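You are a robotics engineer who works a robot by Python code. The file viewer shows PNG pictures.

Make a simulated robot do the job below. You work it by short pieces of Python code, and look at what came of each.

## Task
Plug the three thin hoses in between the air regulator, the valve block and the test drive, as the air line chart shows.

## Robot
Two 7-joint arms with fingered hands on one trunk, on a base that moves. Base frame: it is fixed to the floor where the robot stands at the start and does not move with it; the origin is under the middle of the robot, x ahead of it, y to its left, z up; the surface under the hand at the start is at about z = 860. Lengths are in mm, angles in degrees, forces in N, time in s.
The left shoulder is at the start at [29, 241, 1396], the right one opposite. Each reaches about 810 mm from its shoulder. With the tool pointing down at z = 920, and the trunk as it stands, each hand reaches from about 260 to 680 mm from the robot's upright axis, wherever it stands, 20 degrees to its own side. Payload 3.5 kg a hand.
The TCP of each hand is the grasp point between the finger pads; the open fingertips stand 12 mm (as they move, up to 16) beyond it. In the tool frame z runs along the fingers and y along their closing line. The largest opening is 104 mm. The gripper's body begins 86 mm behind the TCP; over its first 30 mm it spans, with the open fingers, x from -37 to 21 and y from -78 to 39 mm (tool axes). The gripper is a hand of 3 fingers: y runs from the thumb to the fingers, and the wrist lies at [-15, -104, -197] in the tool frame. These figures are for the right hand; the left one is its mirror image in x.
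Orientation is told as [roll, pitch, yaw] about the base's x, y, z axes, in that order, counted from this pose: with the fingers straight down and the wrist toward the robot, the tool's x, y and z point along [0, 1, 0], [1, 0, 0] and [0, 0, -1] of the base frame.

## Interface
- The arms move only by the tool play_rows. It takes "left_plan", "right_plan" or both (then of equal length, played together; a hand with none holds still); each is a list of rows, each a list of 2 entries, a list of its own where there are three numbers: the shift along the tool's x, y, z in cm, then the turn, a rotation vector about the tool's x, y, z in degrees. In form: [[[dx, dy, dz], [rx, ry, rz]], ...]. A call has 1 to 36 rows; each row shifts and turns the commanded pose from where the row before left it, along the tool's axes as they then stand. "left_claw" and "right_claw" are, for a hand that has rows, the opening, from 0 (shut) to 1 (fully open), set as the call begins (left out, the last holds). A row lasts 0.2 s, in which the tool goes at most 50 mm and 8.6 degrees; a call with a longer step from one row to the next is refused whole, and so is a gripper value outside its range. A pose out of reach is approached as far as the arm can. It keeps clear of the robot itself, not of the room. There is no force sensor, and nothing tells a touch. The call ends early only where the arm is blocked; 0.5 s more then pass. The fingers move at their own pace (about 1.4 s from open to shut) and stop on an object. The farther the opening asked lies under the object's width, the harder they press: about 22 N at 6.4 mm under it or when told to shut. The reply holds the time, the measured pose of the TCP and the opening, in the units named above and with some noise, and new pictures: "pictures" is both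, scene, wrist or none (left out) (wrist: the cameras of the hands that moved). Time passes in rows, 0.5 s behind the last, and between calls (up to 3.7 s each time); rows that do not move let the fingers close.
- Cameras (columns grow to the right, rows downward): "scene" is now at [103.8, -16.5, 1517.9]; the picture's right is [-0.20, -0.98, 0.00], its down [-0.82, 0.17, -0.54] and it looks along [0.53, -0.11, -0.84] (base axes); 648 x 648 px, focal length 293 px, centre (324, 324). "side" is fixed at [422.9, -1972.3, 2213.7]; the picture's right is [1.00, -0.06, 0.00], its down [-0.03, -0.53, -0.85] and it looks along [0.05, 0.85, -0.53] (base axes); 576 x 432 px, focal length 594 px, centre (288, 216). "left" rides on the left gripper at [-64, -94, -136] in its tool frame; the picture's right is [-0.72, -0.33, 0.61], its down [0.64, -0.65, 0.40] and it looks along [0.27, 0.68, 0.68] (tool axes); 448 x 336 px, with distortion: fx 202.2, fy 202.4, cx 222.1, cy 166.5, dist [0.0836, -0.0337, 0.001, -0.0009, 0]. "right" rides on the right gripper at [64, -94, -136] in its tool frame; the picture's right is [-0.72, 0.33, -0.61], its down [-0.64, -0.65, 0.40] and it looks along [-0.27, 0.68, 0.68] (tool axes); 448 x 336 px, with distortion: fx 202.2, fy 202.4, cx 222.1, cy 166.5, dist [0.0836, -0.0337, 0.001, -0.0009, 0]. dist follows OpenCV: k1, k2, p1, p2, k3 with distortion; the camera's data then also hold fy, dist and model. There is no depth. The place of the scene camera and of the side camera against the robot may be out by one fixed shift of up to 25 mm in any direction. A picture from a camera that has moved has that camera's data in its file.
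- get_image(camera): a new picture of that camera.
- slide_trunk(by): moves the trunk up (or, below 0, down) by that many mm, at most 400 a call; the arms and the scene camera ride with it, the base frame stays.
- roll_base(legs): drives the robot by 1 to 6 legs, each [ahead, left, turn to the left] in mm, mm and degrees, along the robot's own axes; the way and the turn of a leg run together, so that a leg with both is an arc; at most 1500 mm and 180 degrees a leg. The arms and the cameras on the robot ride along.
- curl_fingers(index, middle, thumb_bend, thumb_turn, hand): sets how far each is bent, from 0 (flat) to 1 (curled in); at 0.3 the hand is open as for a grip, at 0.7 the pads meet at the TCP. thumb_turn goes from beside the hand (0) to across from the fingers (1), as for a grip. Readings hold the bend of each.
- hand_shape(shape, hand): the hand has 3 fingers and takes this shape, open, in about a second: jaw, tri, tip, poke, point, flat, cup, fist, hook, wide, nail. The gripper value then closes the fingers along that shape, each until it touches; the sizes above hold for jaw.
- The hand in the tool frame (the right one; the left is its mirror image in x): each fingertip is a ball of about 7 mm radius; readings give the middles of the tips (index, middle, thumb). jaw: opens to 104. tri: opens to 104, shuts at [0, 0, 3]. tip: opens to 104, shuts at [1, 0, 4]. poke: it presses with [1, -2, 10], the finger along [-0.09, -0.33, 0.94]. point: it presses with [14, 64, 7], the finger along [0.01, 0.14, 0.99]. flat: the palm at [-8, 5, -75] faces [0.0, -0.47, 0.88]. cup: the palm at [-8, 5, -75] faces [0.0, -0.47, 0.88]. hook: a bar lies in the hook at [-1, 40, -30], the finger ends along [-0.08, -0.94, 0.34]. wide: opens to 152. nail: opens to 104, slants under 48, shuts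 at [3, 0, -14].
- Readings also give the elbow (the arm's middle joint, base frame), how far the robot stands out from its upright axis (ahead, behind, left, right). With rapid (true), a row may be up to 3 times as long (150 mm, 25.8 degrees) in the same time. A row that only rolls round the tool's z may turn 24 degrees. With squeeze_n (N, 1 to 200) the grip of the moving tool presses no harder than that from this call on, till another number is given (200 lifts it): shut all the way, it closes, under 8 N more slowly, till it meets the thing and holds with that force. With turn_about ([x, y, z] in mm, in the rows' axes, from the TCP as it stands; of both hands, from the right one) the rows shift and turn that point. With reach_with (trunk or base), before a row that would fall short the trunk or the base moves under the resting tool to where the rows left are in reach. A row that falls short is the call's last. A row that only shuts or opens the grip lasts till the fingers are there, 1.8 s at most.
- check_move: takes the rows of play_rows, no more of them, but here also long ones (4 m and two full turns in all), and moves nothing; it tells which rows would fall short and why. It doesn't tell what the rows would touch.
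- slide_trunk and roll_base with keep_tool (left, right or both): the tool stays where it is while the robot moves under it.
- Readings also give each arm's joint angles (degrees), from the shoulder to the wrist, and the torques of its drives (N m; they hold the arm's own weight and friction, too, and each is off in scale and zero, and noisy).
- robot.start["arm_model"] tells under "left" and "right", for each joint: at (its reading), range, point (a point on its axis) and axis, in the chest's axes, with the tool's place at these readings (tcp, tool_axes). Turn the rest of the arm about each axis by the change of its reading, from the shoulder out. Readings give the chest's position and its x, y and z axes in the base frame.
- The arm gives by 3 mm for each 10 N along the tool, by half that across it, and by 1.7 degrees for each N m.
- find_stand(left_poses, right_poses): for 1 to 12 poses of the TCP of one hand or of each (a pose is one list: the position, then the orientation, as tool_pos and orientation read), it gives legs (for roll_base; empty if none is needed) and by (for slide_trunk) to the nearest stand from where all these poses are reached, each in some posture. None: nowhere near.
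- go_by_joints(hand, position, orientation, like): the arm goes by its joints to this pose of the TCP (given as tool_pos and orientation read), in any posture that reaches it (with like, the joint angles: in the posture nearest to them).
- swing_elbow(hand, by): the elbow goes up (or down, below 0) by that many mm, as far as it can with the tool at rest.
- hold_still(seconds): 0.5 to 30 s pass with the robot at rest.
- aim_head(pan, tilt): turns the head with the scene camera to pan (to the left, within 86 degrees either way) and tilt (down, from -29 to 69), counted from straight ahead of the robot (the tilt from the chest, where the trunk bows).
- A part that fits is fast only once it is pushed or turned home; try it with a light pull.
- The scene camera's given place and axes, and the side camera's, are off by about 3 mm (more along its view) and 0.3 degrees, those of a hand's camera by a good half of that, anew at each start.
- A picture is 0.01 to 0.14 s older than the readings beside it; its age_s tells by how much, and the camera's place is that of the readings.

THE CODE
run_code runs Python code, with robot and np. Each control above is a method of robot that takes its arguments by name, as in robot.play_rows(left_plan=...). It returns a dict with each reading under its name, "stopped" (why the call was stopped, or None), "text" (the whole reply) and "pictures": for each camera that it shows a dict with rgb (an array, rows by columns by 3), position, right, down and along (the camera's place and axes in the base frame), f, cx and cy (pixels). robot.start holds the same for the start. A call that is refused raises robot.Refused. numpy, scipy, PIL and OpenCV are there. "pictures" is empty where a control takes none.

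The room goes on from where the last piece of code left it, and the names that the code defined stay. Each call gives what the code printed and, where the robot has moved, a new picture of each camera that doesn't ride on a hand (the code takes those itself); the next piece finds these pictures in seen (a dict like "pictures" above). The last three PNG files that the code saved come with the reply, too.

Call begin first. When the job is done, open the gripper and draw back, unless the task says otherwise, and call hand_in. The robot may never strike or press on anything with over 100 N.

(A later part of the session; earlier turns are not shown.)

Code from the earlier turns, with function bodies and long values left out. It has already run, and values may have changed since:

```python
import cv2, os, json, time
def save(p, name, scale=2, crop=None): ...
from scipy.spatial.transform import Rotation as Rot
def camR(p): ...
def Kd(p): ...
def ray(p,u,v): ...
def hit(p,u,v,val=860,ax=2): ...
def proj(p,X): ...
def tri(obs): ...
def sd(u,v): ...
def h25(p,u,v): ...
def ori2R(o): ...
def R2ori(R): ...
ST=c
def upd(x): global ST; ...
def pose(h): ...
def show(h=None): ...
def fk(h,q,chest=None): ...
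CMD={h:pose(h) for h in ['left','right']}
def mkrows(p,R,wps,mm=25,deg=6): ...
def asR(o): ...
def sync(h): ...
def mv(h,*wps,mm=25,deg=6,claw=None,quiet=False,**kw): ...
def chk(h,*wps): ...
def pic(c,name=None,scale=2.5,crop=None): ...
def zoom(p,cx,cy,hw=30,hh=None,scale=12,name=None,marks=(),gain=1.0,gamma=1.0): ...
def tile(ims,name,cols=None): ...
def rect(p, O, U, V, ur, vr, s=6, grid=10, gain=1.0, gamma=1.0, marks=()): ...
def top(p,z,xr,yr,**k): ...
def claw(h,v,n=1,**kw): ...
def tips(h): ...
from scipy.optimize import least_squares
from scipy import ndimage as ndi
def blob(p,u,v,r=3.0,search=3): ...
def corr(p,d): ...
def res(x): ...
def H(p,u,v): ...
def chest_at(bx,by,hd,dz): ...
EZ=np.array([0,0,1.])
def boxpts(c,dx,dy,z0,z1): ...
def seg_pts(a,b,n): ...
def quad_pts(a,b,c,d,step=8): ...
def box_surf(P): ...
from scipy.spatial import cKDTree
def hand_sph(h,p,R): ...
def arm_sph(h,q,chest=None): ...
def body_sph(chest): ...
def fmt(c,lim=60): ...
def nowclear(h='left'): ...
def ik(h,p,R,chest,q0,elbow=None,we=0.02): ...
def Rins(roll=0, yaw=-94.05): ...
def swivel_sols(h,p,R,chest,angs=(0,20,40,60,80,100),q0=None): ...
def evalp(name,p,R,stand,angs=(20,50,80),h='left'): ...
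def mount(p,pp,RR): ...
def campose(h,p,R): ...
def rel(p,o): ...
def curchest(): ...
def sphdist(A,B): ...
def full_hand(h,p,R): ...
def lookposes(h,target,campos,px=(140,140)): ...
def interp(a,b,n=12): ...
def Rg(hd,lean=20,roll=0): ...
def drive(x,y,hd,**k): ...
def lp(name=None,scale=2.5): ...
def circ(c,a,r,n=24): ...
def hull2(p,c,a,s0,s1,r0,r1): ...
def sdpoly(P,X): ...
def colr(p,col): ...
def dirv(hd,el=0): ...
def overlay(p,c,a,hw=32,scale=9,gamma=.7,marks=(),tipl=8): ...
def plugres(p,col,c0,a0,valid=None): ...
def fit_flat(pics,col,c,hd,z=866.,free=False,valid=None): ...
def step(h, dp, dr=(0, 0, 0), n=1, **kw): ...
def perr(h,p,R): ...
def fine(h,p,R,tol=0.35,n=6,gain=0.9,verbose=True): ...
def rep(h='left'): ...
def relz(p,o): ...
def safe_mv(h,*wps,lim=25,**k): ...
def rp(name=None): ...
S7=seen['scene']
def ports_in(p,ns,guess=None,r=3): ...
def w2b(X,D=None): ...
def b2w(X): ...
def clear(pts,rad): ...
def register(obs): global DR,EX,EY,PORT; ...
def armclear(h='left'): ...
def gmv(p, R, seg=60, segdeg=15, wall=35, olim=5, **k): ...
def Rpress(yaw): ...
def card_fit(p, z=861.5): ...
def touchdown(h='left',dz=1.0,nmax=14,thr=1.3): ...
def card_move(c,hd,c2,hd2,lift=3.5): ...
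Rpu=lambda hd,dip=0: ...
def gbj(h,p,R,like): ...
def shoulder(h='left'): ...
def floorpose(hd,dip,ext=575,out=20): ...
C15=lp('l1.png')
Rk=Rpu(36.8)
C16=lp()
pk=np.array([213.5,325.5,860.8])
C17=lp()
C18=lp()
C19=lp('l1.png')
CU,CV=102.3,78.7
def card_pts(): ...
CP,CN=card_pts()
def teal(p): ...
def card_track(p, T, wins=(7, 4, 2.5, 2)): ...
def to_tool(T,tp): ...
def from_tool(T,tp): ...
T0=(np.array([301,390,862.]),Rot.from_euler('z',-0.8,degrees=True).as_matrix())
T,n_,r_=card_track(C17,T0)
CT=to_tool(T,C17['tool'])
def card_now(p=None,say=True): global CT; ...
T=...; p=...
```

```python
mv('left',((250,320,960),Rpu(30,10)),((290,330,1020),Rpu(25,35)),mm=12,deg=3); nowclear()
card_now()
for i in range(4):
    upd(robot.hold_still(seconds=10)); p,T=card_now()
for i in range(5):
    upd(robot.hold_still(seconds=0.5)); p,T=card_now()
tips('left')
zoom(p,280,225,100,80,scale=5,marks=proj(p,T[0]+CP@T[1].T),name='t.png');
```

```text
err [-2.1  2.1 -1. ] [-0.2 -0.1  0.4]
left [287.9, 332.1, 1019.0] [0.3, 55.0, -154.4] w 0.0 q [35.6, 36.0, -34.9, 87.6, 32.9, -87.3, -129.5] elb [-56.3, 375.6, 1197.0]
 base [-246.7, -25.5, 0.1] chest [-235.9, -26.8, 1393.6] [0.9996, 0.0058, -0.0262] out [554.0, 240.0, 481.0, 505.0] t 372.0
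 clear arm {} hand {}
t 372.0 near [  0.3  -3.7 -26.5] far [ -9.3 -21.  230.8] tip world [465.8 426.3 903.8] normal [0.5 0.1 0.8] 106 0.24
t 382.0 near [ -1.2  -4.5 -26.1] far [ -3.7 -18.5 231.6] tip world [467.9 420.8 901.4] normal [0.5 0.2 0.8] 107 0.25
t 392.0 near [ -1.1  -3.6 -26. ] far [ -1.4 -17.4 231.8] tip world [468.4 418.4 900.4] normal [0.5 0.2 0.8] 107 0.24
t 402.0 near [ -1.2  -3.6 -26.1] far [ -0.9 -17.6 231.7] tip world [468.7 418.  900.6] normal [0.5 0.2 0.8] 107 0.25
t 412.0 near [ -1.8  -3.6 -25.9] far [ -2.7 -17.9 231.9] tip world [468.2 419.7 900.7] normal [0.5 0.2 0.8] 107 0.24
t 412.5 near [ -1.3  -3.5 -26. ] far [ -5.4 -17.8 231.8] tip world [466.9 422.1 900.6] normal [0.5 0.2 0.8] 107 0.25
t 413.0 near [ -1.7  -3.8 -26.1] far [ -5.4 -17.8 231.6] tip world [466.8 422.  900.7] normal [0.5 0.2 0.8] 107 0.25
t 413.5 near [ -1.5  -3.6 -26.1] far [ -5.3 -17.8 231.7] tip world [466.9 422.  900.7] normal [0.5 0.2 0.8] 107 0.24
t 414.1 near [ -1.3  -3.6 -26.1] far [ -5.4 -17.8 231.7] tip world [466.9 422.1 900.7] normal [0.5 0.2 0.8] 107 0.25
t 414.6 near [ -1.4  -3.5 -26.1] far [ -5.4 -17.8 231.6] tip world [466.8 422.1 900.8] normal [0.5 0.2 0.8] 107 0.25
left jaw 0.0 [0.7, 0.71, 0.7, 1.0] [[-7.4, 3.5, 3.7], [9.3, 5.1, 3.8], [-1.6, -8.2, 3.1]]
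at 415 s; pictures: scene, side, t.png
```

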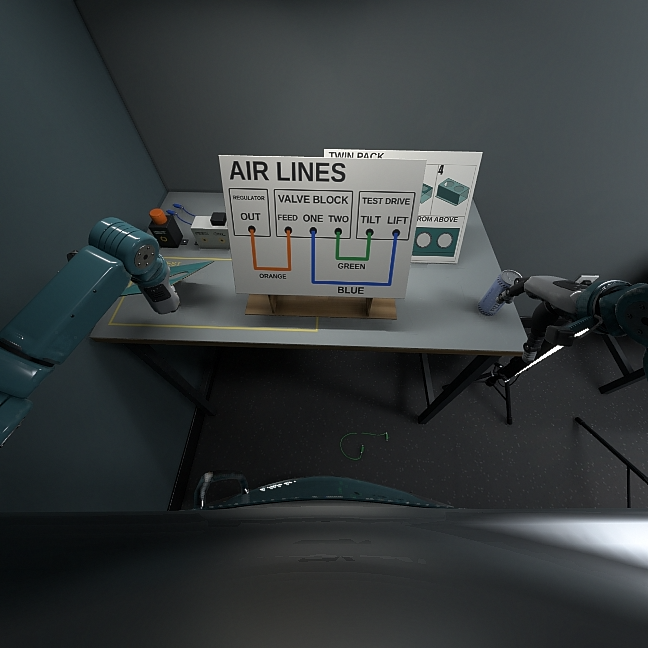

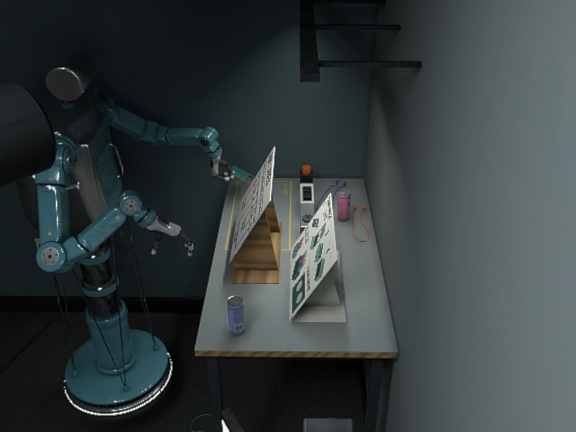

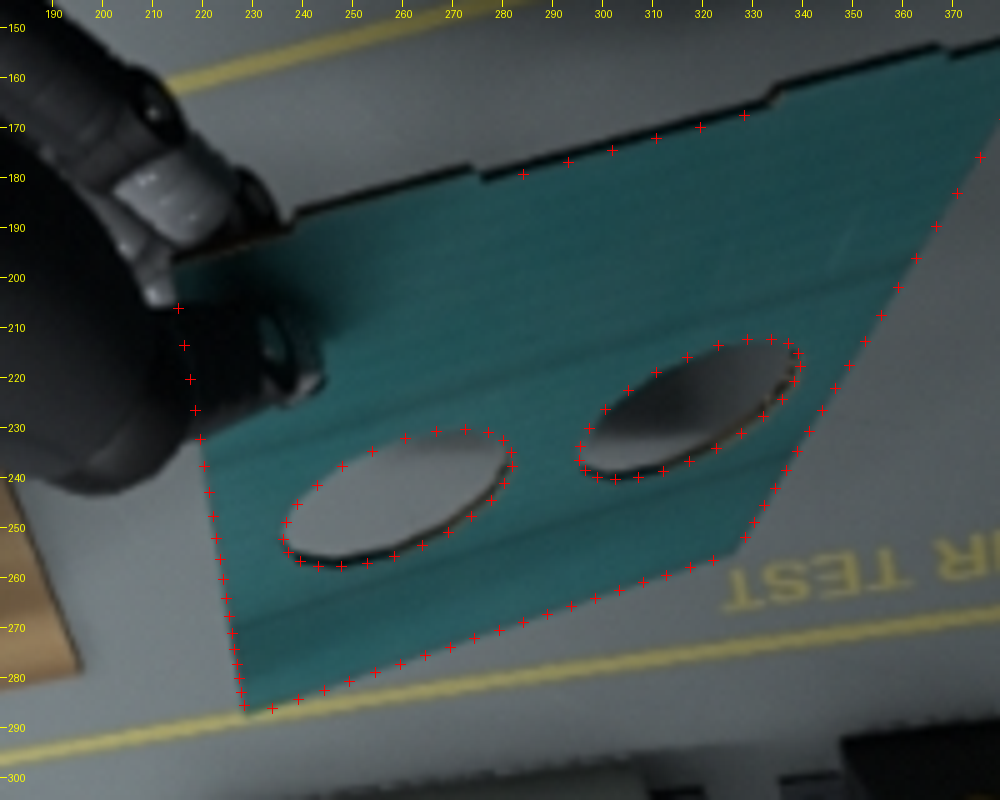

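```python
mv('left',((250,320,960),Rpu(30,10)),((170,300,900),Rpu(35,5)),mm=12,deg=3); card_now()
drive(-480,-100,-15); card_now()
drive(-560,-220,-50); card_now()
print('tripod foot',hit(S7,572,632,0))
upd(robot.aim_head(pan=35,tilt=60))
```

```text
err [-1.7 -0.7 -0.5] [-0.  -0.2  0. ]
left [168.3, 299.3, 899.5] [1.5, 85.1, -143.5] w 0.0 q [5.2, 29.3, -45.4, 92.2, -26.7, -69.5, -86.9] elb [-180.4, 340.5, 1120.9]
 base [-246.6, -25.5, 0.1] chest [-235.8, -27.0, 1393.5] [0.9996, 0.0058, -0.0263] out [453.0, 240.0, 447.0, 505.0] t 418.5
t 418.5 near [ -3.6  -5.7 -24.5] far [ -1.6  -9.3 233.6] tip world [358.6 434.6 888.8] normal [0.  0.1 1. ] 107 0.24
left [1.8, 104.9, 900.0] [2.0, 85.1, -158.2] w 0.0 q [5.2, 29.3, -45.4, 92.4, -26.6, -69.6, -87.0] elb [-324.5, 237.3, 1118.4]
right [-205.1, -520.6, 1100.3] [-0.2, -0.2, -15.1] w 99.5 q [-1.7, 38.5, 7.7, 133.7, 33.7, -89.6, 20.8] elb [-553.5, -531.3, 1156.4]
 base [-483.8, -99.7, -15.1] chest [-474.3, -103.8, 1392.8] [0.9657, -0.2582, -0.0268] out [454.0, 240.0, 448.0, 505.0] t 420.9
t 420.9 near [ -2.4  -6.3 -25.3] far [ -4.7 -10.5 232.8] tip world [219.3 188.2 890.6] normal [0.1 0.  1. ] 107 0.28
left [-47.3, -341.9, 900.1] [2.6, 85.0, 166.5] w 0.0 q [5.2, 29.3, -45.4, 92.3, -26.6, -69.6, -87.0] elb [-233.1, -42.2, 1122.9]
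right [-582.0, -726.3, 1101.8] [-0.2, -0.2, -51.0] w 99.5 q [-1.7, 38.5, 7.7, 133.7, 33.7, -89.6, 20.8] elb [-870.5, -530.4, 1157.1]
 base [-560.7, -223.1, -51.0] chest [-557.4, -230.5, 1393.0] [0.6305, -0.7757, -0.0261] out [453.0, 240.0, 449.0, 504.0] t 423.1
t 423.1 near [ -0.7  -7.8 -26.1] far [-34.8 -10.2 229.7] tip world [ 183.1 -372.2  890.2] normal [ 0.1 -0.1  1. ] 107 0.24
tripod foot [-409.  -707.5    0. ]
at 424 s; pictures: scene, side
```

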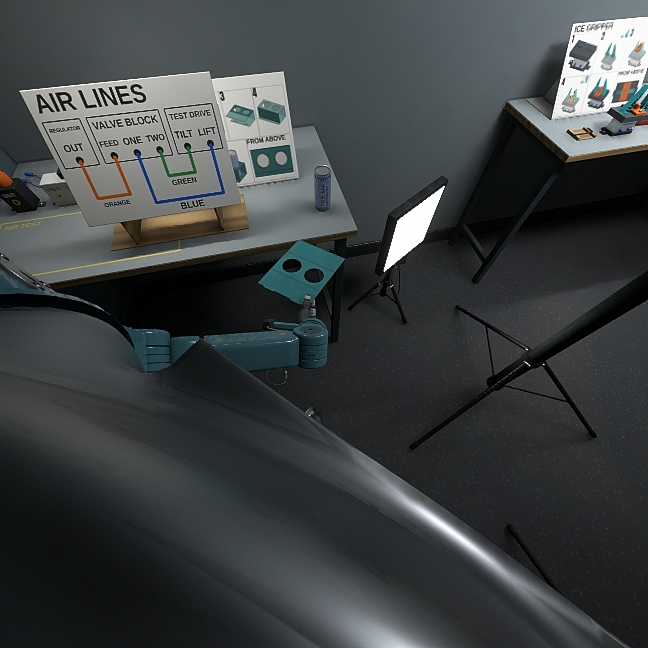

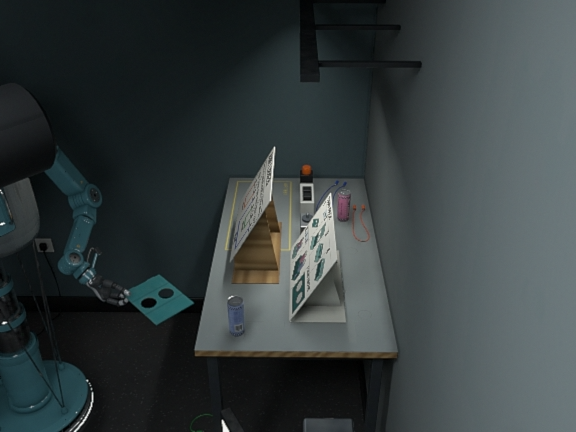

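```python
x=upd(robot.aim_head(pan=-25,tilt=50)); V1=x['pictures']['scene']; save(V1,'a.png',1.4)
x=upd(robot.aim_head(pan=-15,tilt=10)); V2=x['pictures']['scene']
card_now()
```

```text
t 427.6 near [  0.4  -6.1 -25.8] far [-36.3  -7.9 229.7] tip world [ 181.  -371.7  890.1] normal [ 0.1 -0.1  1. ] 107 0.24
at 428 s; pictures: scene, side, a.png
```

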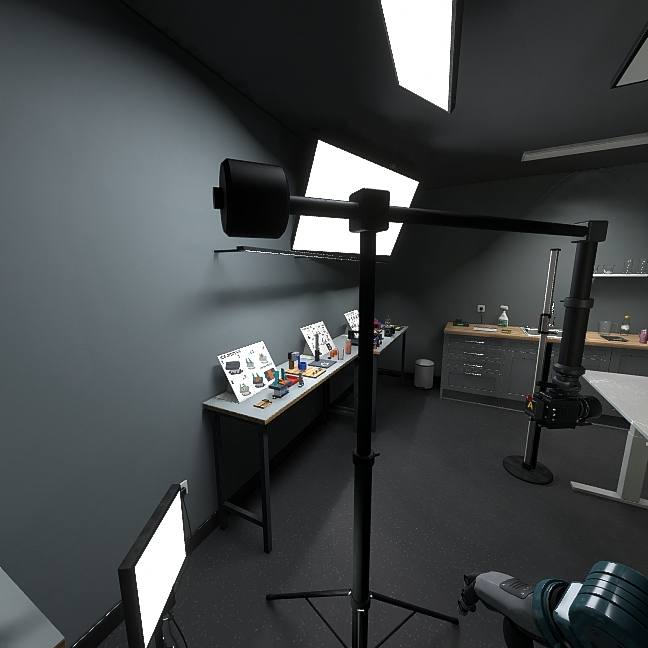

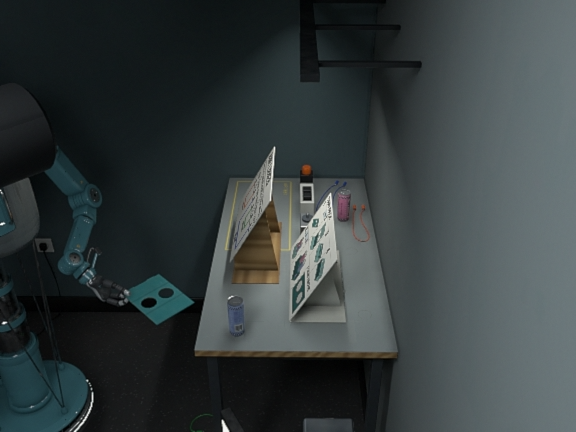

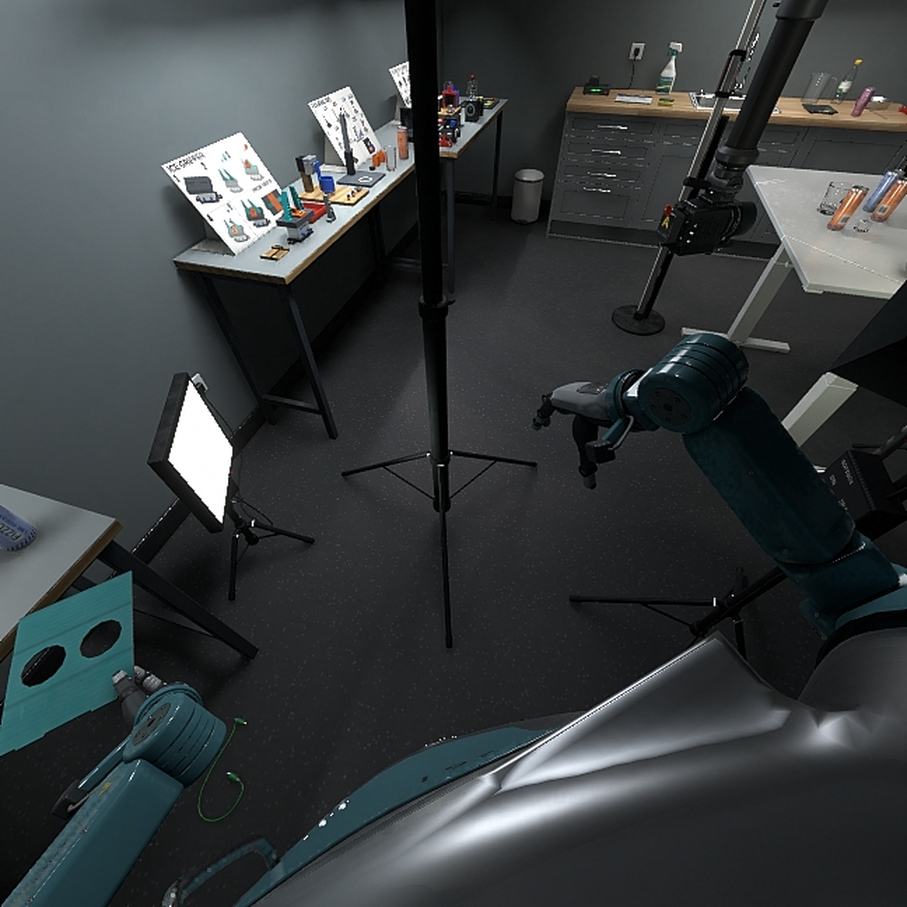

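```python
x=upd(robot.aim_head(pan=-70,tilt=30)); V3=x['pictures']['scene']; save(V3,'a.png',1.4)
print('foot',hit(V1,570/1.4,600/1.4,10),'hub',[hit(V1,728/1.4,600/1.4,z) for z in (200,300,400)],'pole bottom',hit(V1,698/1.4,628/1.4,80))
pic('right','r1.png',2);
```

```text
foot [-810.2 -980.6   10. ] hub [array([-1272.4, -1023.7,   200. ]), array([-1216.2,  -971.5,   300. ]), array([-1159.9,  -919.3,   400. ])] pole bottom [-1224.6  -959.2    80. ]
at 429 s; pictures: scene, side, a.png, r1.png
```

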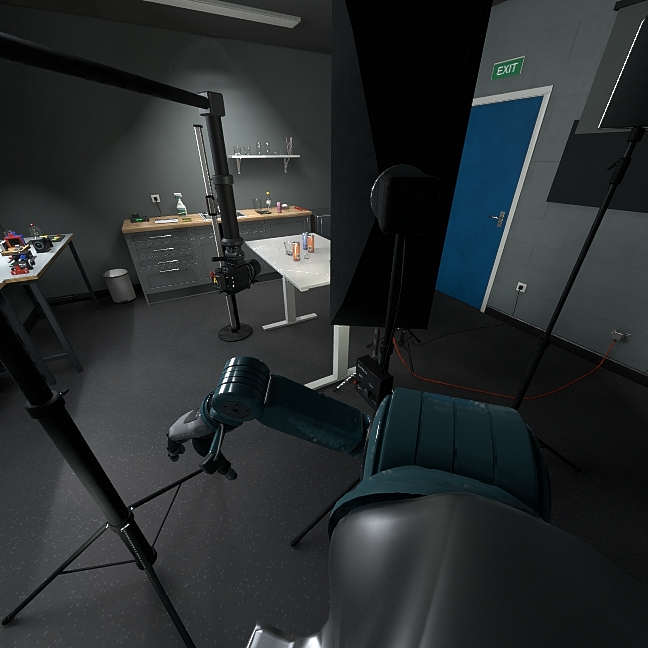

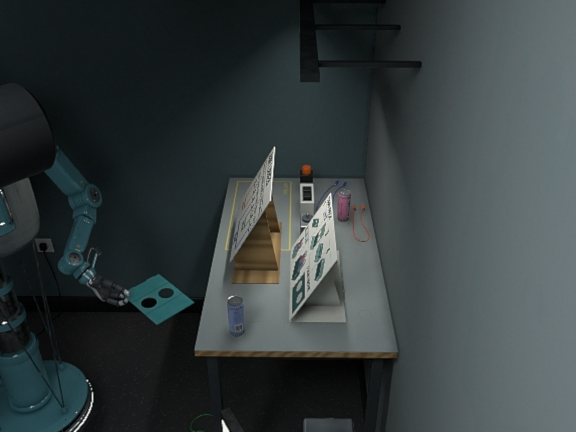

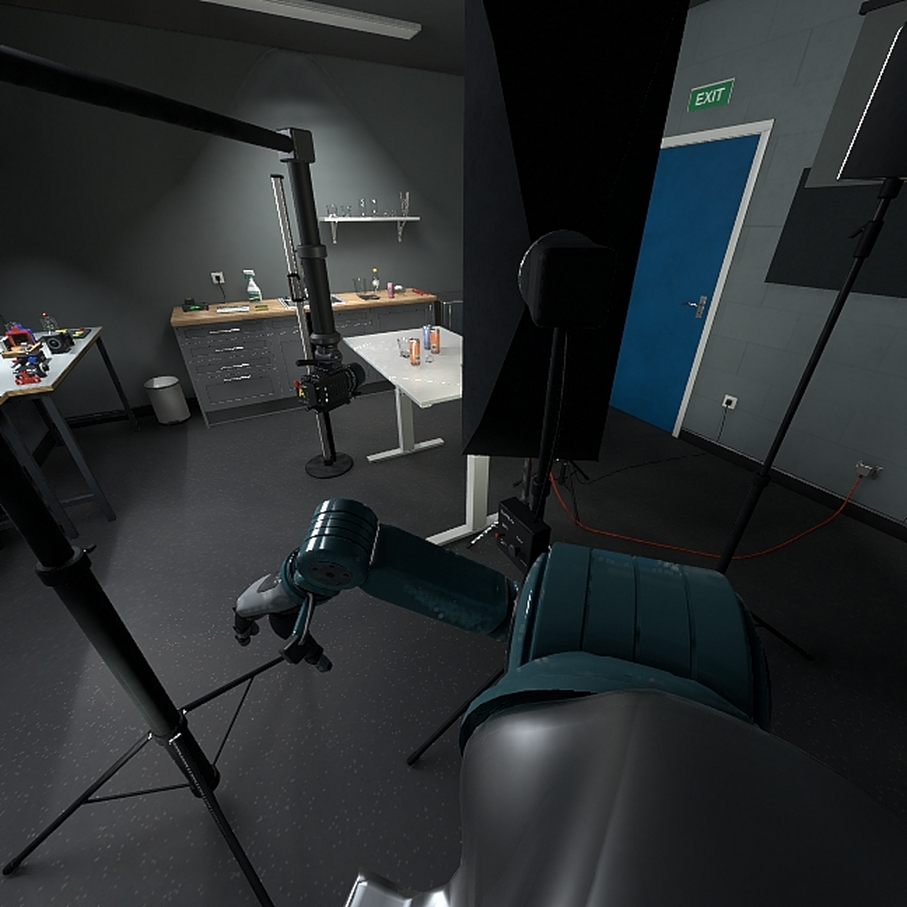

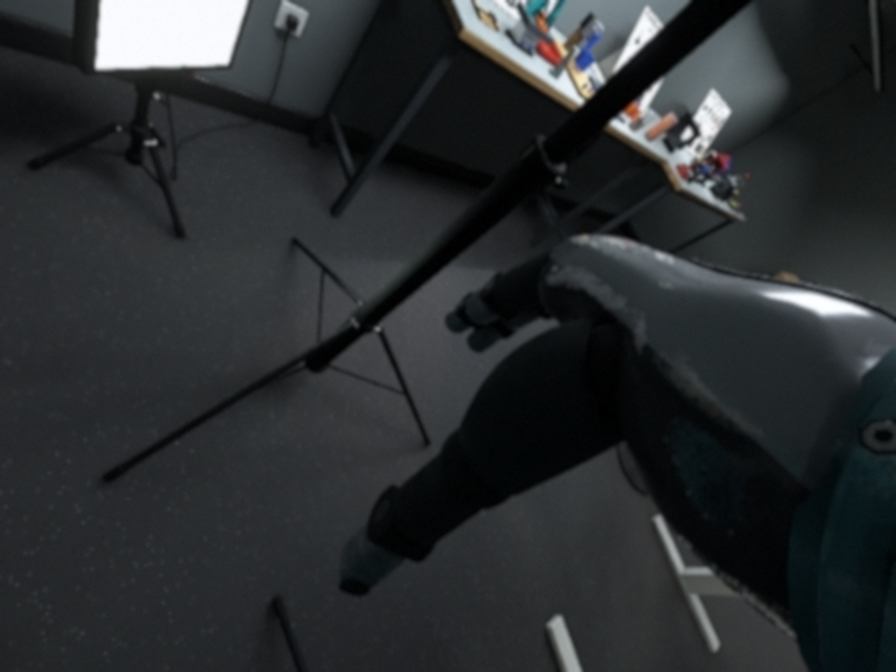

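```python
mv('left',((-90,-230,850),Rpu(-8,15)),mm=12,deg=2); card_now()
upd(robot.aim_head(pan=45,tilt=55))
upd(robot.slide_trunk(by=-250)); card_now()
upd(robot.slide_trunk(by=ST['trunk travel left (down, up)'][0])); sync('left');sync('right'); show(); p,T=card_now(); save(p,'l1.png',2.5)
print(shoulder(),floorpose(-8,36,575,20)[0])
```

```text
err [-0.3  0.1 -0.3] [-0.  -0.3  0. ]
left [-90.3, -229.9, 849.7] [0.0, 75.3, 172.0] w 0.0 q [-8.5, 35.5, -42.3, 98.1, -21.8, -69.4, -78.2] elb [-247.0, 24.0, 1136.8]
 base [-560.9, -223.4, -51.0] chest [-557.7, -232.6, 1392.2] [0.6301, -0.776, -0.0263] out [453.0, 240.0, 478.0, 505.0] t 432.6
t 432.6 near [ -6.1 -16.1 -36.2] far [-34.2   5.2 219.5] tip world [ 123.4 -225.4  789. ] normal [ 0.3 -0.2  0.9] 70 0.52
t 438.6 near [  0.8  -9.8 -23.5] far [-37.9   6.  231.2] tip world [ 134.1 -223.6  535.2] normal [ 0.3 -0.1  0.9] 107 0.27
left [-90.3, -231.3, 363.7] [-0.6, 74.9, 171.5] w 0.0 q [-8.5, 38.7, -39.1, 109.3, -40.1, -68.5, -65.6] elb [-204.9, -5.3, 684.7]
right [-581.7, -731.2, 533.9] [-0.2, 17.2, -51.2] w 99.5 q [-8.8, 45.1, 15.6, 143.6, 36.9, -84.1, 27.6] elb [-866.8, -582.4, 720.1]
 base [-561.0, -223.3, -51.0] chest [-457.2, -356.4, 908.5] [0.5564, -0.6852, -0.47] out [465.0, 240.0, 491.0, 536.0] t 442.0
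t 442.0 near [  1.9  -9.4 -24.9] far [-37.4   7.6 229.7] tip world [ 132.6 -224.3  296.7] normal [ 0.3 -0.1  0.9] 107 0.26
[-259.5 -218.4  899.2] [-140.1 -217.5  124.6]
at 442 s; pictures: scene, side, l1.png
```

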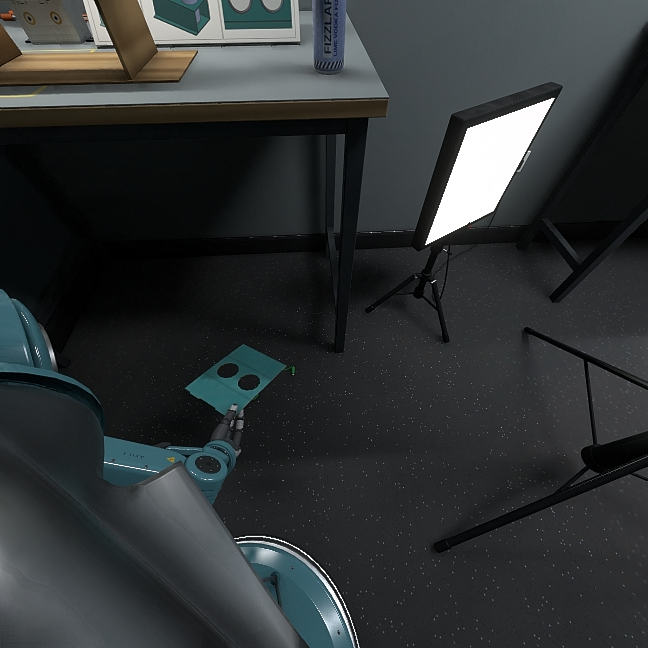

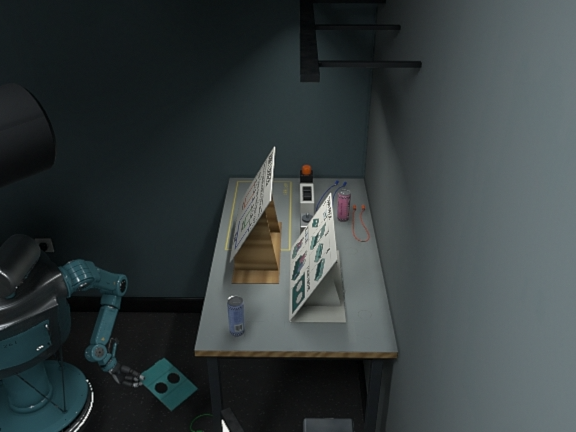

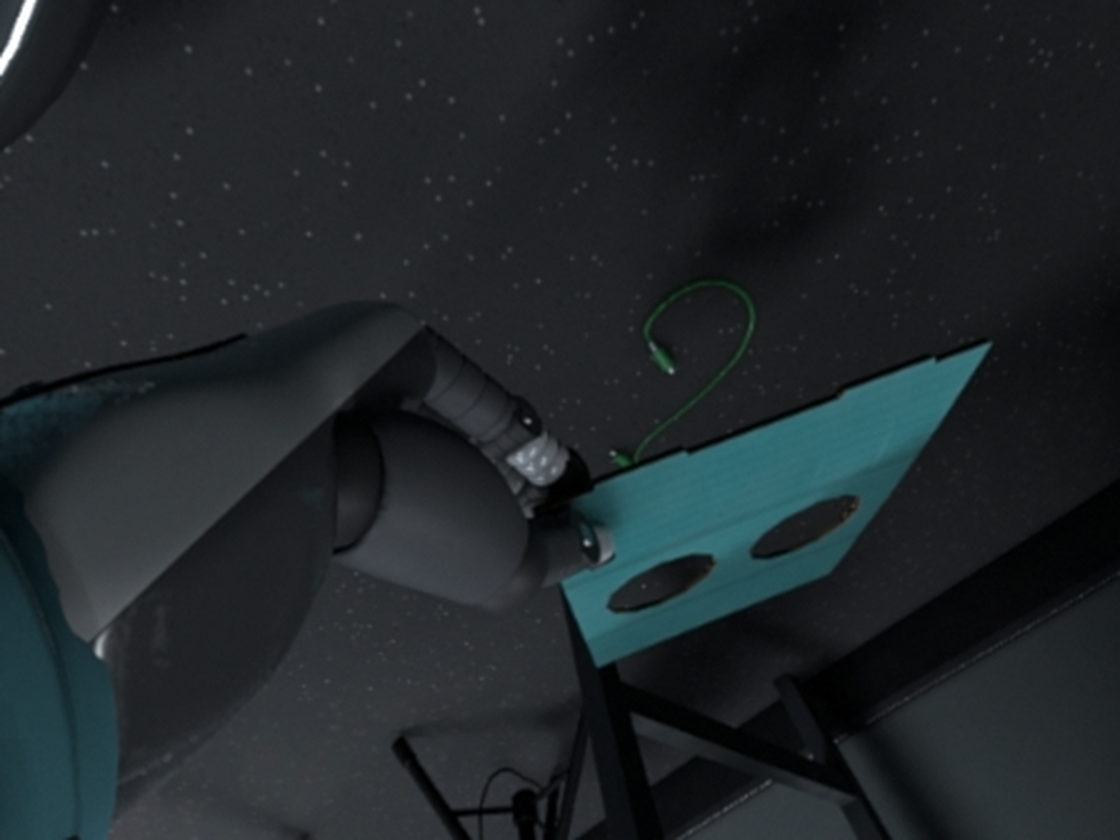

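```python
mv('left',((-80,-225,215),Rpu(-8,12)),mm=15,deg=2); H1,T=card_now()
mv('left',((-160,-225,165),Rpu(-8,28)),mm=12,deg=2); H2,T=card_now(); save(H2,'l1.png',2.5)
tile([top(p,3,(20,230),(-370,-80),s=3,grid=20,gamma=.6) for p in (H1,H2)],'t.png')
```

```text
err [-0.9  1.1  0.1] [-0.2  0.  -0.1]
left [-80.9, -223.9, 215.1] [0.8, 78.0, 172.7] w 0.0 q [9.7, 20.0, -44.4, 55.2, -60.4, -48.2, -39.3] elb [-240.9, -106.3, 616.6]
 base [-560.9, -223.4, -51.0] chest [-457.1, -356.4, 908.5] [0.5564, -0.6852, -0.4701] out [465.0, 240.0, 400.0, 536.0] t 444.6
t 444.6 near [  1.5  -8.5 -24.4] far [-36.1   6.4 230.5] tip world [ 146.1 -219.8  160.8] normal [ 0.3 -0.1  1. ] 107 0.26
err [-0.5  1.  -0.9] [-0.3 -0.3  0.1]
left [-160.5, -224.0, 164.1] [0.6, 62.3, 172.6] w 0.0 q [10.0, 15.0, -45.8, 49.8, -50.0, -37.9, -46.2] elb [-258.6, -125.7, 612.2]
 base [-560.9, -223.4, -51.0] chest [-457.1, -356.4, 908.5] [0.5564, -0.6852, -0.4701] out [465.0, 240.0, 374.0, 536.0] t 446.7
t 446.7 near [  1.5 -10.7 -23.2] far [-36.2   2.9 231.8] tip world [  46.3 -216.8   53.6] normal [ 0.5 -0.1  0.8] 107 0.24
at 447 s; pictures: scene, side, l1.png, t.png
```

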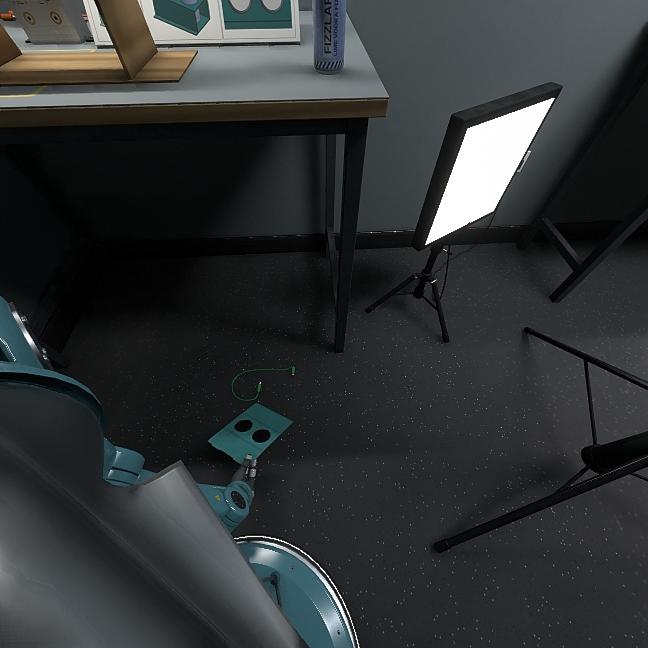

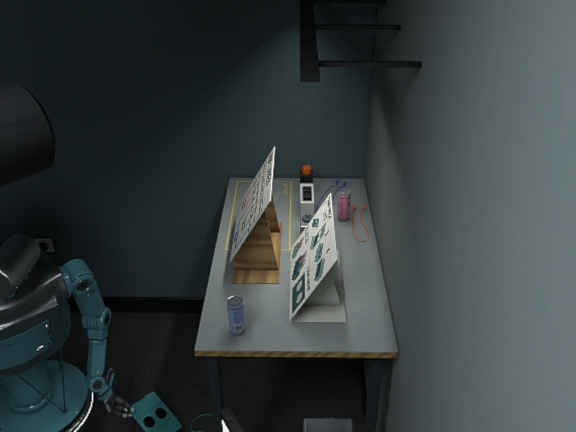

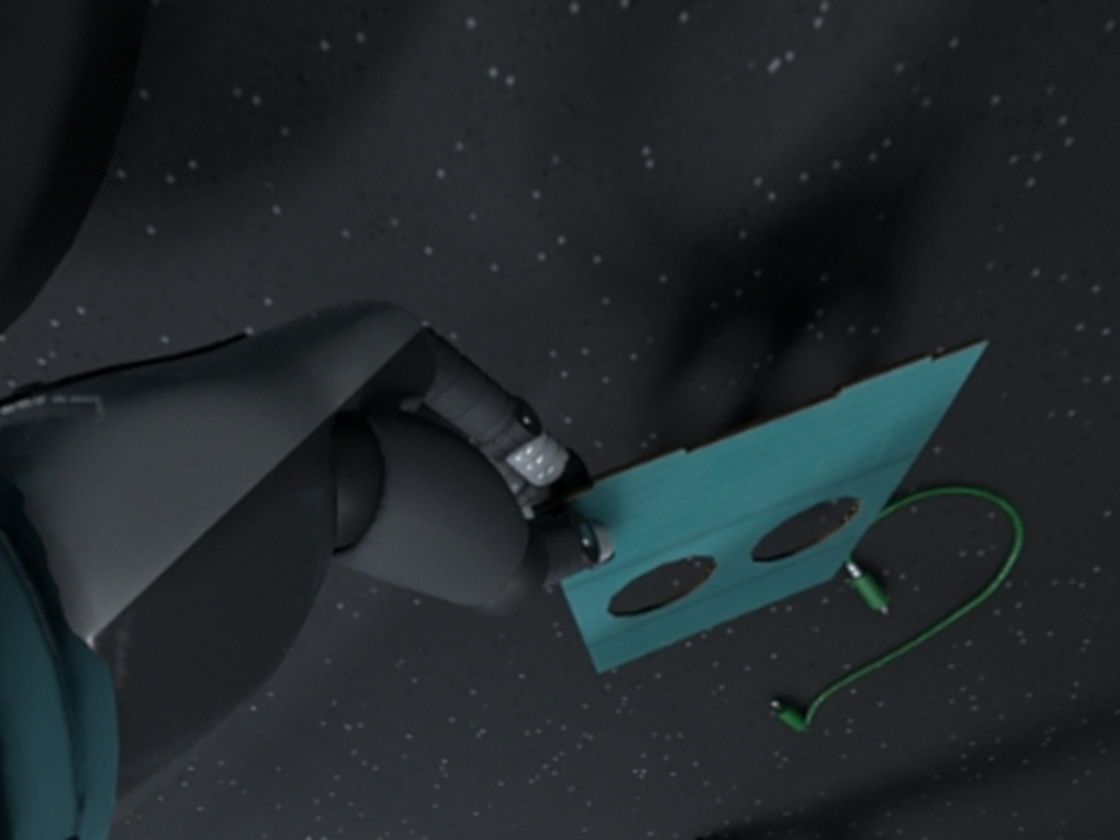

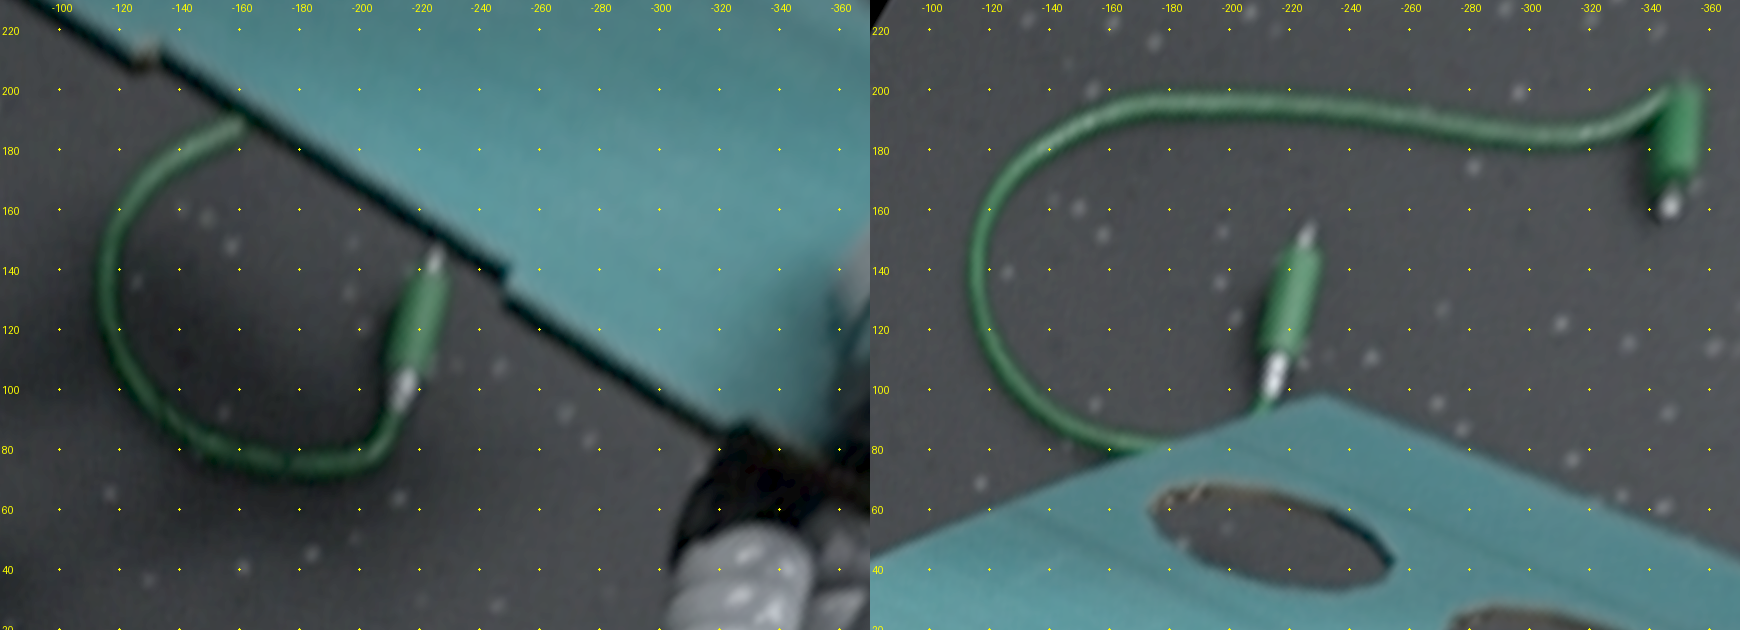

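```python
mv('left',((-40,-330,215),Rpu(-8,10)),mm=12,deg=2); H3,T=card_now()
mv('left',((-170,-330,175),Rpu(-8,25)),mm=12,deg=2); H4,T=card_now()
mv('left',((-190,-170,170),Rpu(-8,28)),mm=12,deg=2); H5,T=card_now()
tile([top(p,3,(40,230),(-370,-90),s=3,grid=20,gamma=.6) for p in (H3,H4,H5)],'t.png',2)
print([p['position'] for p in (H1,H2,H3,H4,H5)])
```

```text
err [-0.   1.  -0.5] [-0.2 -0.3 -0.1]
left [-40.0, -329.0, 214.5] [0.7, 80.3, 172.6] w 0.0 q [23.0, 12.6, -43.7, 46.7, -55.8, -48.0, -48.4] elb [-228.3, -184.6, 597.0]
 base [-560.9, -223.4, -51.0] chest [-455.5, -357.1, 905.4] [0.5549, -0.6834, -0.4744] out [465.0, 240.0, 362.0, 537.0] t 450.2
t 450.2 near [  0.6  -8.5 -24. ] far [-36.9   4.7 231.1] tip world [ 189.9 -324.5  170.8] normal [ 0.2 -0.1  1. ] 107 0.26
err [-0.6  0.4 -1.4] [-0.2 -0.1 -0.1]
left [-170.6, -329.6, 173.6] [0.5, 65.1, 172.4] w 0.0 q [17.8, 5.0, -44.8, 46.6, -48.0, -45.4, -54.6] elb [-276.4, -187.5, 594.7]
 base [-560.9, -223.4, -51.0] chest [-455.5, -357.0, 905.4] [0.5549, -0.6834, -0.4743] out [465.0, 240.0, 323.0, 537.0] t 453.0
t 453.0 near [  0.9 -10.6 -24.2] far [-37.4   2.3 230.7] tip world [  40.8 -322.1   74.2] normal [ 0.5 -0.1  0.9] 107 0.24
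err [-1.2  1.1 -1.3] [ 0.1 -0.2 -0. ]
left [-191.2, -168.9, 168.7] [-0.2, 62.2, 171.8] w 0.0 q [3.5, 16.8, -46.5, 51.1, -58.4, -39.0, -36.8] elb [-269.4, -93.7, 618.7]
 base [-560.9, -223.4, -51.0] chest [-455.5, -357.0, 905.4] [0.5549, -0.6834, -0.4743] out [465.0, 240.0, 383.0, 537.0] t 456.2
t 456.2 near [  1.1  -9.9 -23.9] far [-30.1   0.5 232.1] tip world [  16.1 -167.5   60.1] normal [ 0.5 -0.1  0.9] 107 0.26
[array([-184.4, -144.2,  337. ]), array([-224.6, -148.5,  313.8]), array([-147.6, -247.2,  332.7]), array([-243.2, -252.3,  320. ]), array([-256.5,  -94.8,  319.3])]
at 456 s; pictures: scene, side, t.png
```

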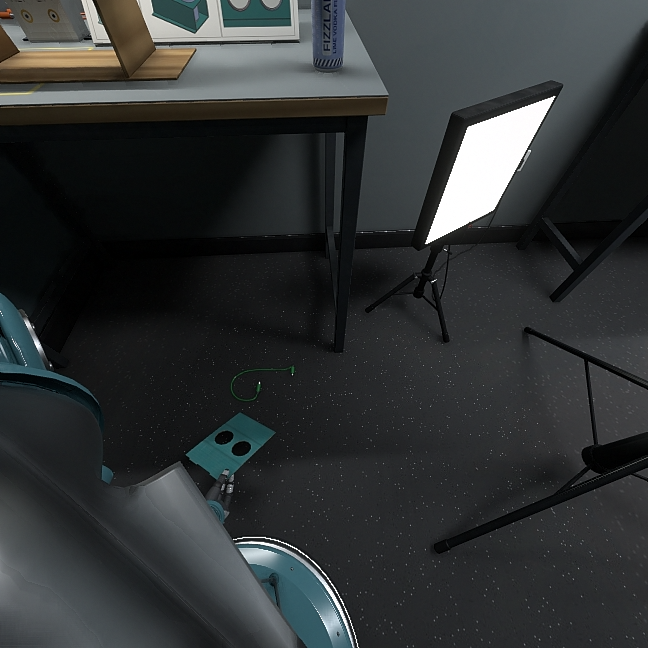

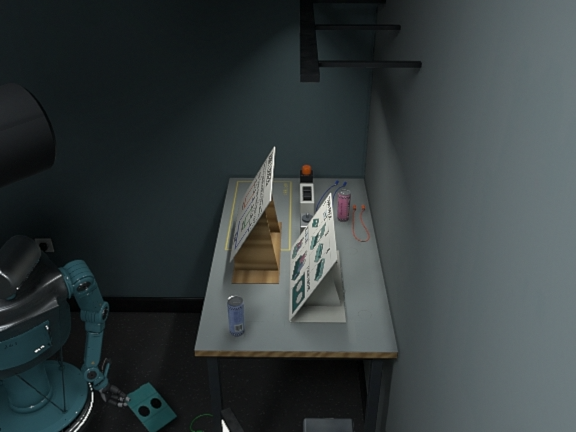

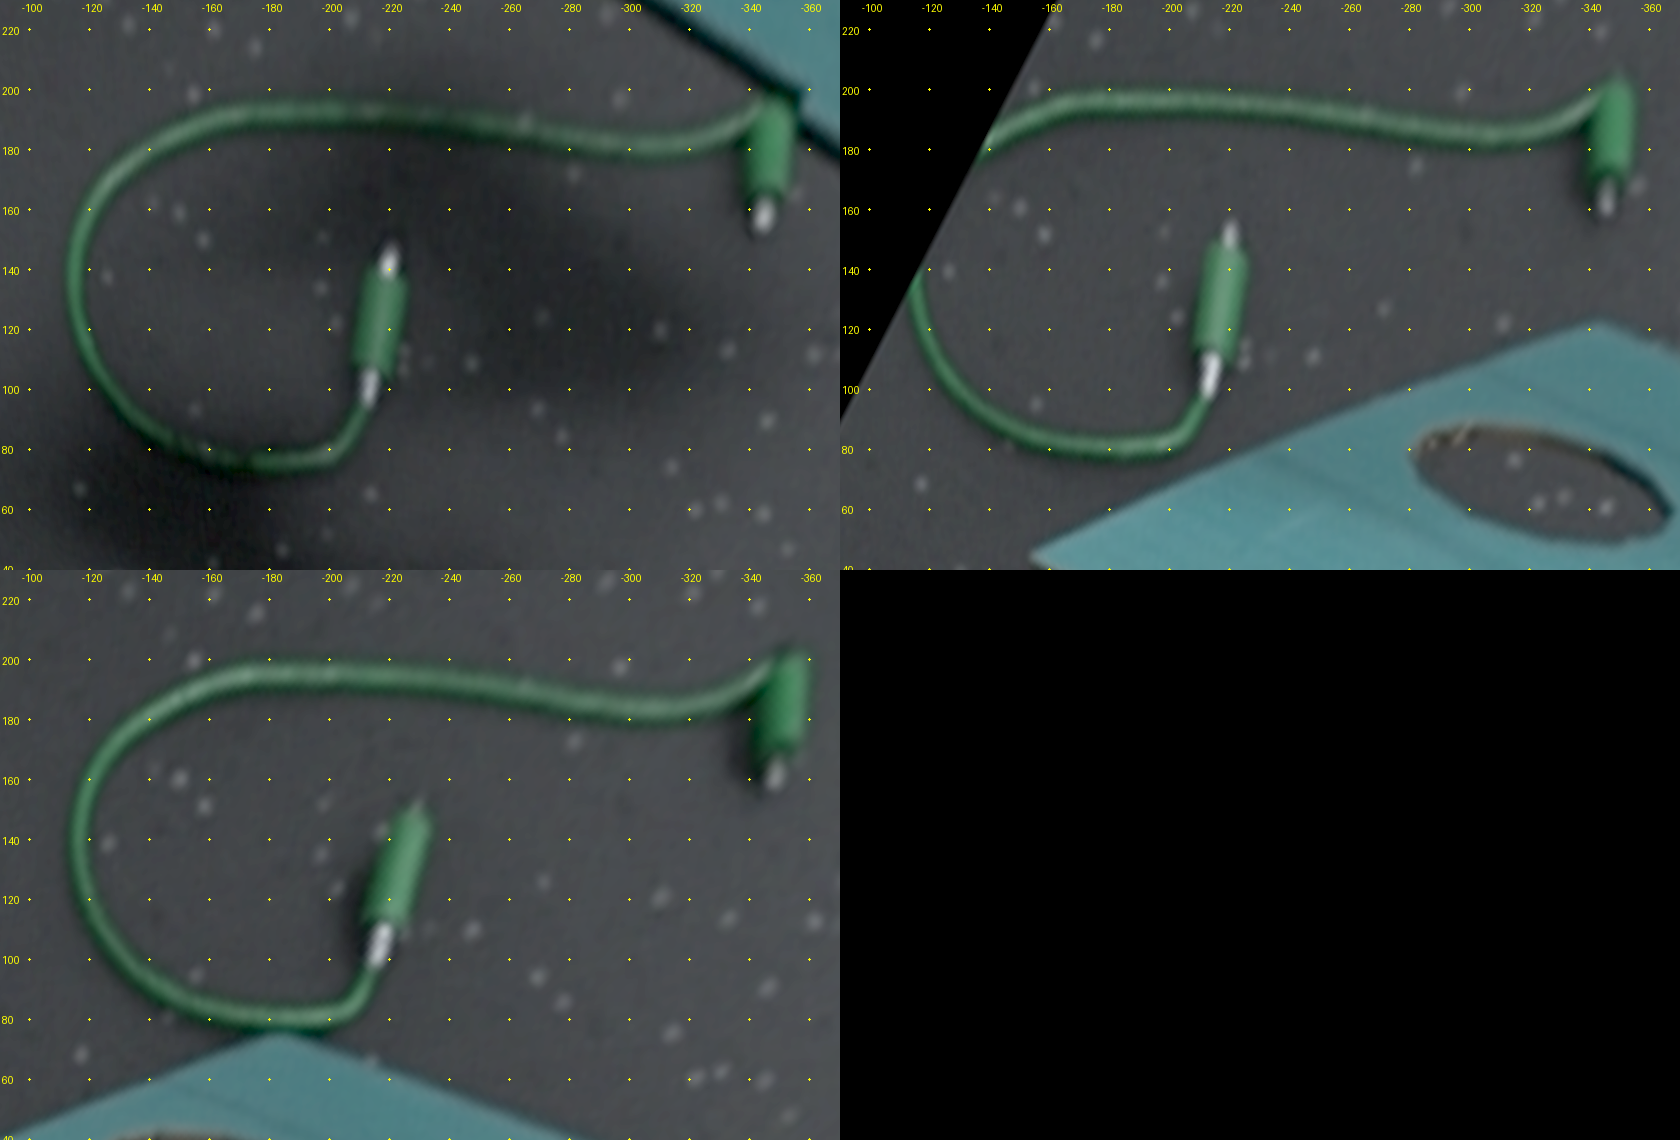

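```python
def rect_arr(p,z,xr,yr,s):
    xs=np.arange(xr[0],xr[1],1/s);ys=np.arange(yr[0],yr[1],1/s);X,Y=np.meshgrid(xs,ys,indexing='ij')
    uv=proj(p,np.c_[X.ravel(),Y.ravel(),np.full(X.size,z)]).reshape(*X.shape,2).astype(np.float32)
    return cv2.remap(p['rgb'].astype(np.float32),uv[...,0],uv[...,1],cv2.INTER_CUBIC),xs,ys
def speck(p):
    g=p['rgb'].astype(float); gr=g.mean(2); d=ndi.gaussian_filter(gr,.7)-ndi.gaussian_filter(gr,2.5)
    sat=ndi.maximum_filter(g.max(2)-g.min(2),7)
    m=(d==ndi.maximum_filter(d,5))&(d>3)&(sat<22); out=[]
    for v,u in zip(*np.nonzero(m)):
        if 3<u<444 and 3<v<332:
            W=np.clip(d[v-2:v+3,u-2:u+3]-.25*d[v,u],0,None); yy,xx=np.mgrid[v-2:v+3,u-2:u+3]; out.append(((W*xx).sum()/W.sum(),(W*yy).sum()/W.sum()))
    return np.array(out)
def align_floor(p,ref,region=((0,330),(-420,-60))):
    A=np.array([hit(ref,u,v,0) for u,v in speck(ref)]); A=A[(A[:,0]>region[0][0])&(A[:,0]<region[0][1])&(A[:,1]>region[1][0])&(A[:,1]<region[1][1])]
    Sx=speck(p); t=cKDTree(Sx); d=np.zeros(6)
    for lim in (2.5,1.5,1.0):
        dist,k=t.query(proj(corr(p,d),A)); ok=dist<lim
        s=least_squares(lambda d:np.r_[(proj(corr(p,d),A[ok])-Sx[k[ok]]).ravel()/.15,d[:3]/1.0,d[3:]/.2],d,loss='soft_l1'); d=s.x
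    with np.printoptions(precision=2): print('align',ok.sum(),d)
    return corr(p,d)
HH=[align_floor(p,H4) for p in (H1,H2,H3,H5)]+[H4]
def greenc(p):
    a=p['rgb'].astype(float); return a[...,1]-(a[...,0]+a[...,2])/2-0.7*np.clip(a[...,2]-a[...,0]-12,0,None)
def hose_point(pics,X,t):
    # refine a point X of the hose with tangent t, across the tangent
    X=np.array(X,float); t=np.array(t,float)/np.linalg.norm(t); n1=np.cross(EZ,t); ob=[]
    for p in pics:
        uv=proj(p,X); tg=proj(p,X+t)-uv; nn=np.array([tg[1],-tg[0]])/np.linalg.norm(tg); ss=np.arange(-5,5.1,.25)
        V=np.mean([ndi.map_coordinates(greenc(p),(uv+k*tg+ss[:,None]*nn).T[::-1],order=1) for k in(-2,0,2)],0); Tl=ndi.map_coordinates(teal(p),(uv+ss[:,None]*nn).T[::-1],order=1)
        if V.max()<8 or max(Tl[0],Tl[-1])>12: continue
        W=np.clip(V-.4*V.max(),0,None); ob.append((p,uv+(W*ss).sum()/W.sum()*nn,nn))
    s=least_squares(lambda x:[(proj(p,X+x[0]*n1+x[1]*EZ)-q)@nn for p,q,nn in ob]+[x[1]*.01],np.zeros(2))
    return X+s.x[0]*n1+s.x[1]*EZ,len(ob),np.round(s.fun[:-1],2)
for X,t in [((88,-208,6),(2,-1,0)),((77,-195,6),(0,1,0)),((77,-175,6),(0,1,0)),((84,-147,4),(1,2,0)),((105,-123,4),(2,1,0)),((135,-114,4),(1,0,0)),((170,-126,4),(1,-1,0)),((193,-190,4),(0,1,0)),((188,-260,4),(0,1,0)),((183,-310,4),(0,1,0)),((188,-333,4),(.5,-1,0)),((120,-216,12),(5,-1,0)),((180,-346,6),(1,0,0))]:
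    print(*hose_point(HH,X,t))
```

```text
align 13 [ 1.21  0.4  -0.24 -0.13  0.15  0.15]
align 32 [ 0.22 -1.07 -0.91 -0.05 -0.02  0.07]
align 22 [ 1.31  0.2   0.93 -0.23  0.08 -0.03]
align 35 [ 0.87 -1.96 -0.6  -0.18 -0.03 -0.06]
[  87.7 -208.5    6.4] 4 [-0.  -0.1  0.   0. ]
[  75.3 -195.     9. ] 3 [-0.2  0.1  0. ]
[  74.4 -175.     9.3] 3 [-0.  0.  0.]
[  84.7 -147.4    5.8] 5 [-0.  0. -0. -0.  0.]
[ 105.9 -124.8    3.9] 5 [ 0.   0.1  0.1 -0.  -0.1]
[ 135.  -114.8    0.6] 5 [-0.  -0.1 -0.4  0.1  0.4]
[ 170.1 -125.9    3.9] 4 [-0. -0.  0.  0.]
[ 195.2 -190.     3.5] 4 [ 0. -0.  0. -0.]
[ 190.7 -260.     3. ] 4 [ 0.1 -0.  -0.1  0. ]
[ 184.5 -310.     3.3] 4 [ 0.1 -0.  -0.1 -0. ]
[ 188.6 -332.7    4.5] 4 [-0. -0.  0. -0.]
[ 119.5 -218.3   12. ] 1 [0.]
[ 180.  -345.8    9.7] 4 [-0.1 -0.   0.1  0.1]
at 456 s; pictures: none, as the robot has not moved
```

```python
CT0=CT
def cardR(hd,slope,roll=0):
    a=np.degrees(np.arctan2(CV,CU))
    return Rot.from_euler('z',hd,degrees=True).as_matrix()@Rot.from_euler('y',slope,degrees=True).as_matrix()@Rot.from_euler('x',roll,degrees=True).as_matrix()@Rot.from_euler('z',-a,degrees=True).as_matrix()
def tip_pose(tip,hd,slope,roll=0,ct=None):
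    ct=ct or CT0; R=cardR(hd,slope,roll)@ct[1].T; p=np.array(tip,float)-R@(ct[0]+ct[1]@[CU,CV,0]); return p,R
def ext(p,R): return np.linalg.norm(p+R@np.array([15,-104,-197.])-shoulder())
for sl in (30,31,32,33,34):
    for tx in (55,100,140):
        p,R=tip_pose((tx,-182,1),0,sl); print(sl,tx,p,round(ext(p,R),1),end=' | ')
    print()
mv('left',tip_pose((52,-182,25),0,33),mm=8,deg=2,quiet=True); p,T=card_now(); CT0=CT
mv('left',tip_pose((55,-182,10),0,33),mm=5,deg=2,quiet=True); p,T=card_now(); CT0=CT
print(ST['left_joint angles'])
```

```text
30 55 [-152.  -184.   110.2] 604.4 | 30 100 [-107.  -184.   110.2] 604.5 | 30 140 [ -67.  -184.   110.2] 607.4 | 
31 55 [-150.1 -184.   113.8] 598.5 | 31 100 [-105.1 -184.   113.8] 599.0 | 31 140 [ -65.1 -184.   113.8] 602.3 | 
32 55 [-148.1 -184.   117.4] 592.7 | 32 100 [-103.1 -184.   117.4] 593.6 | 32 140 [ -63.1 -184.   117.4] 597.3 | 
33 55 [-146.  -184.   120.9] 587.0 | 33 100 [-101.  -184.   120.9] 588.4 | 33 140 [ -61.  -184.   120.9] 592.5 | 
34 55 [-143.9 -184.   124.4] 581.5 | 34 100 [ -98.9 -184.   124.4] 583.3 | 34 140 [ -58.9 -184.   124.4] 587.8 | 
t 458.1 near [ -0.7  -4.5 -23.6] far [-32.8 -10.9 232.4] tip world [  59.7 -179.3   35.9] normal [0.5 0.  0.9] 107 0.27
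t 459.1 near [  0.2  -6.  -25.9] far [-29.8  -9.8 230.5] tip world [  53.5 -185.1    9.4] normal [ 0.6 -0.1  0.8] 68 0.44
[12.9, 17.2, -46.6, 38.0, -59.7, -22.4, -27.9]
at 459 s; pictures: scene, side
```

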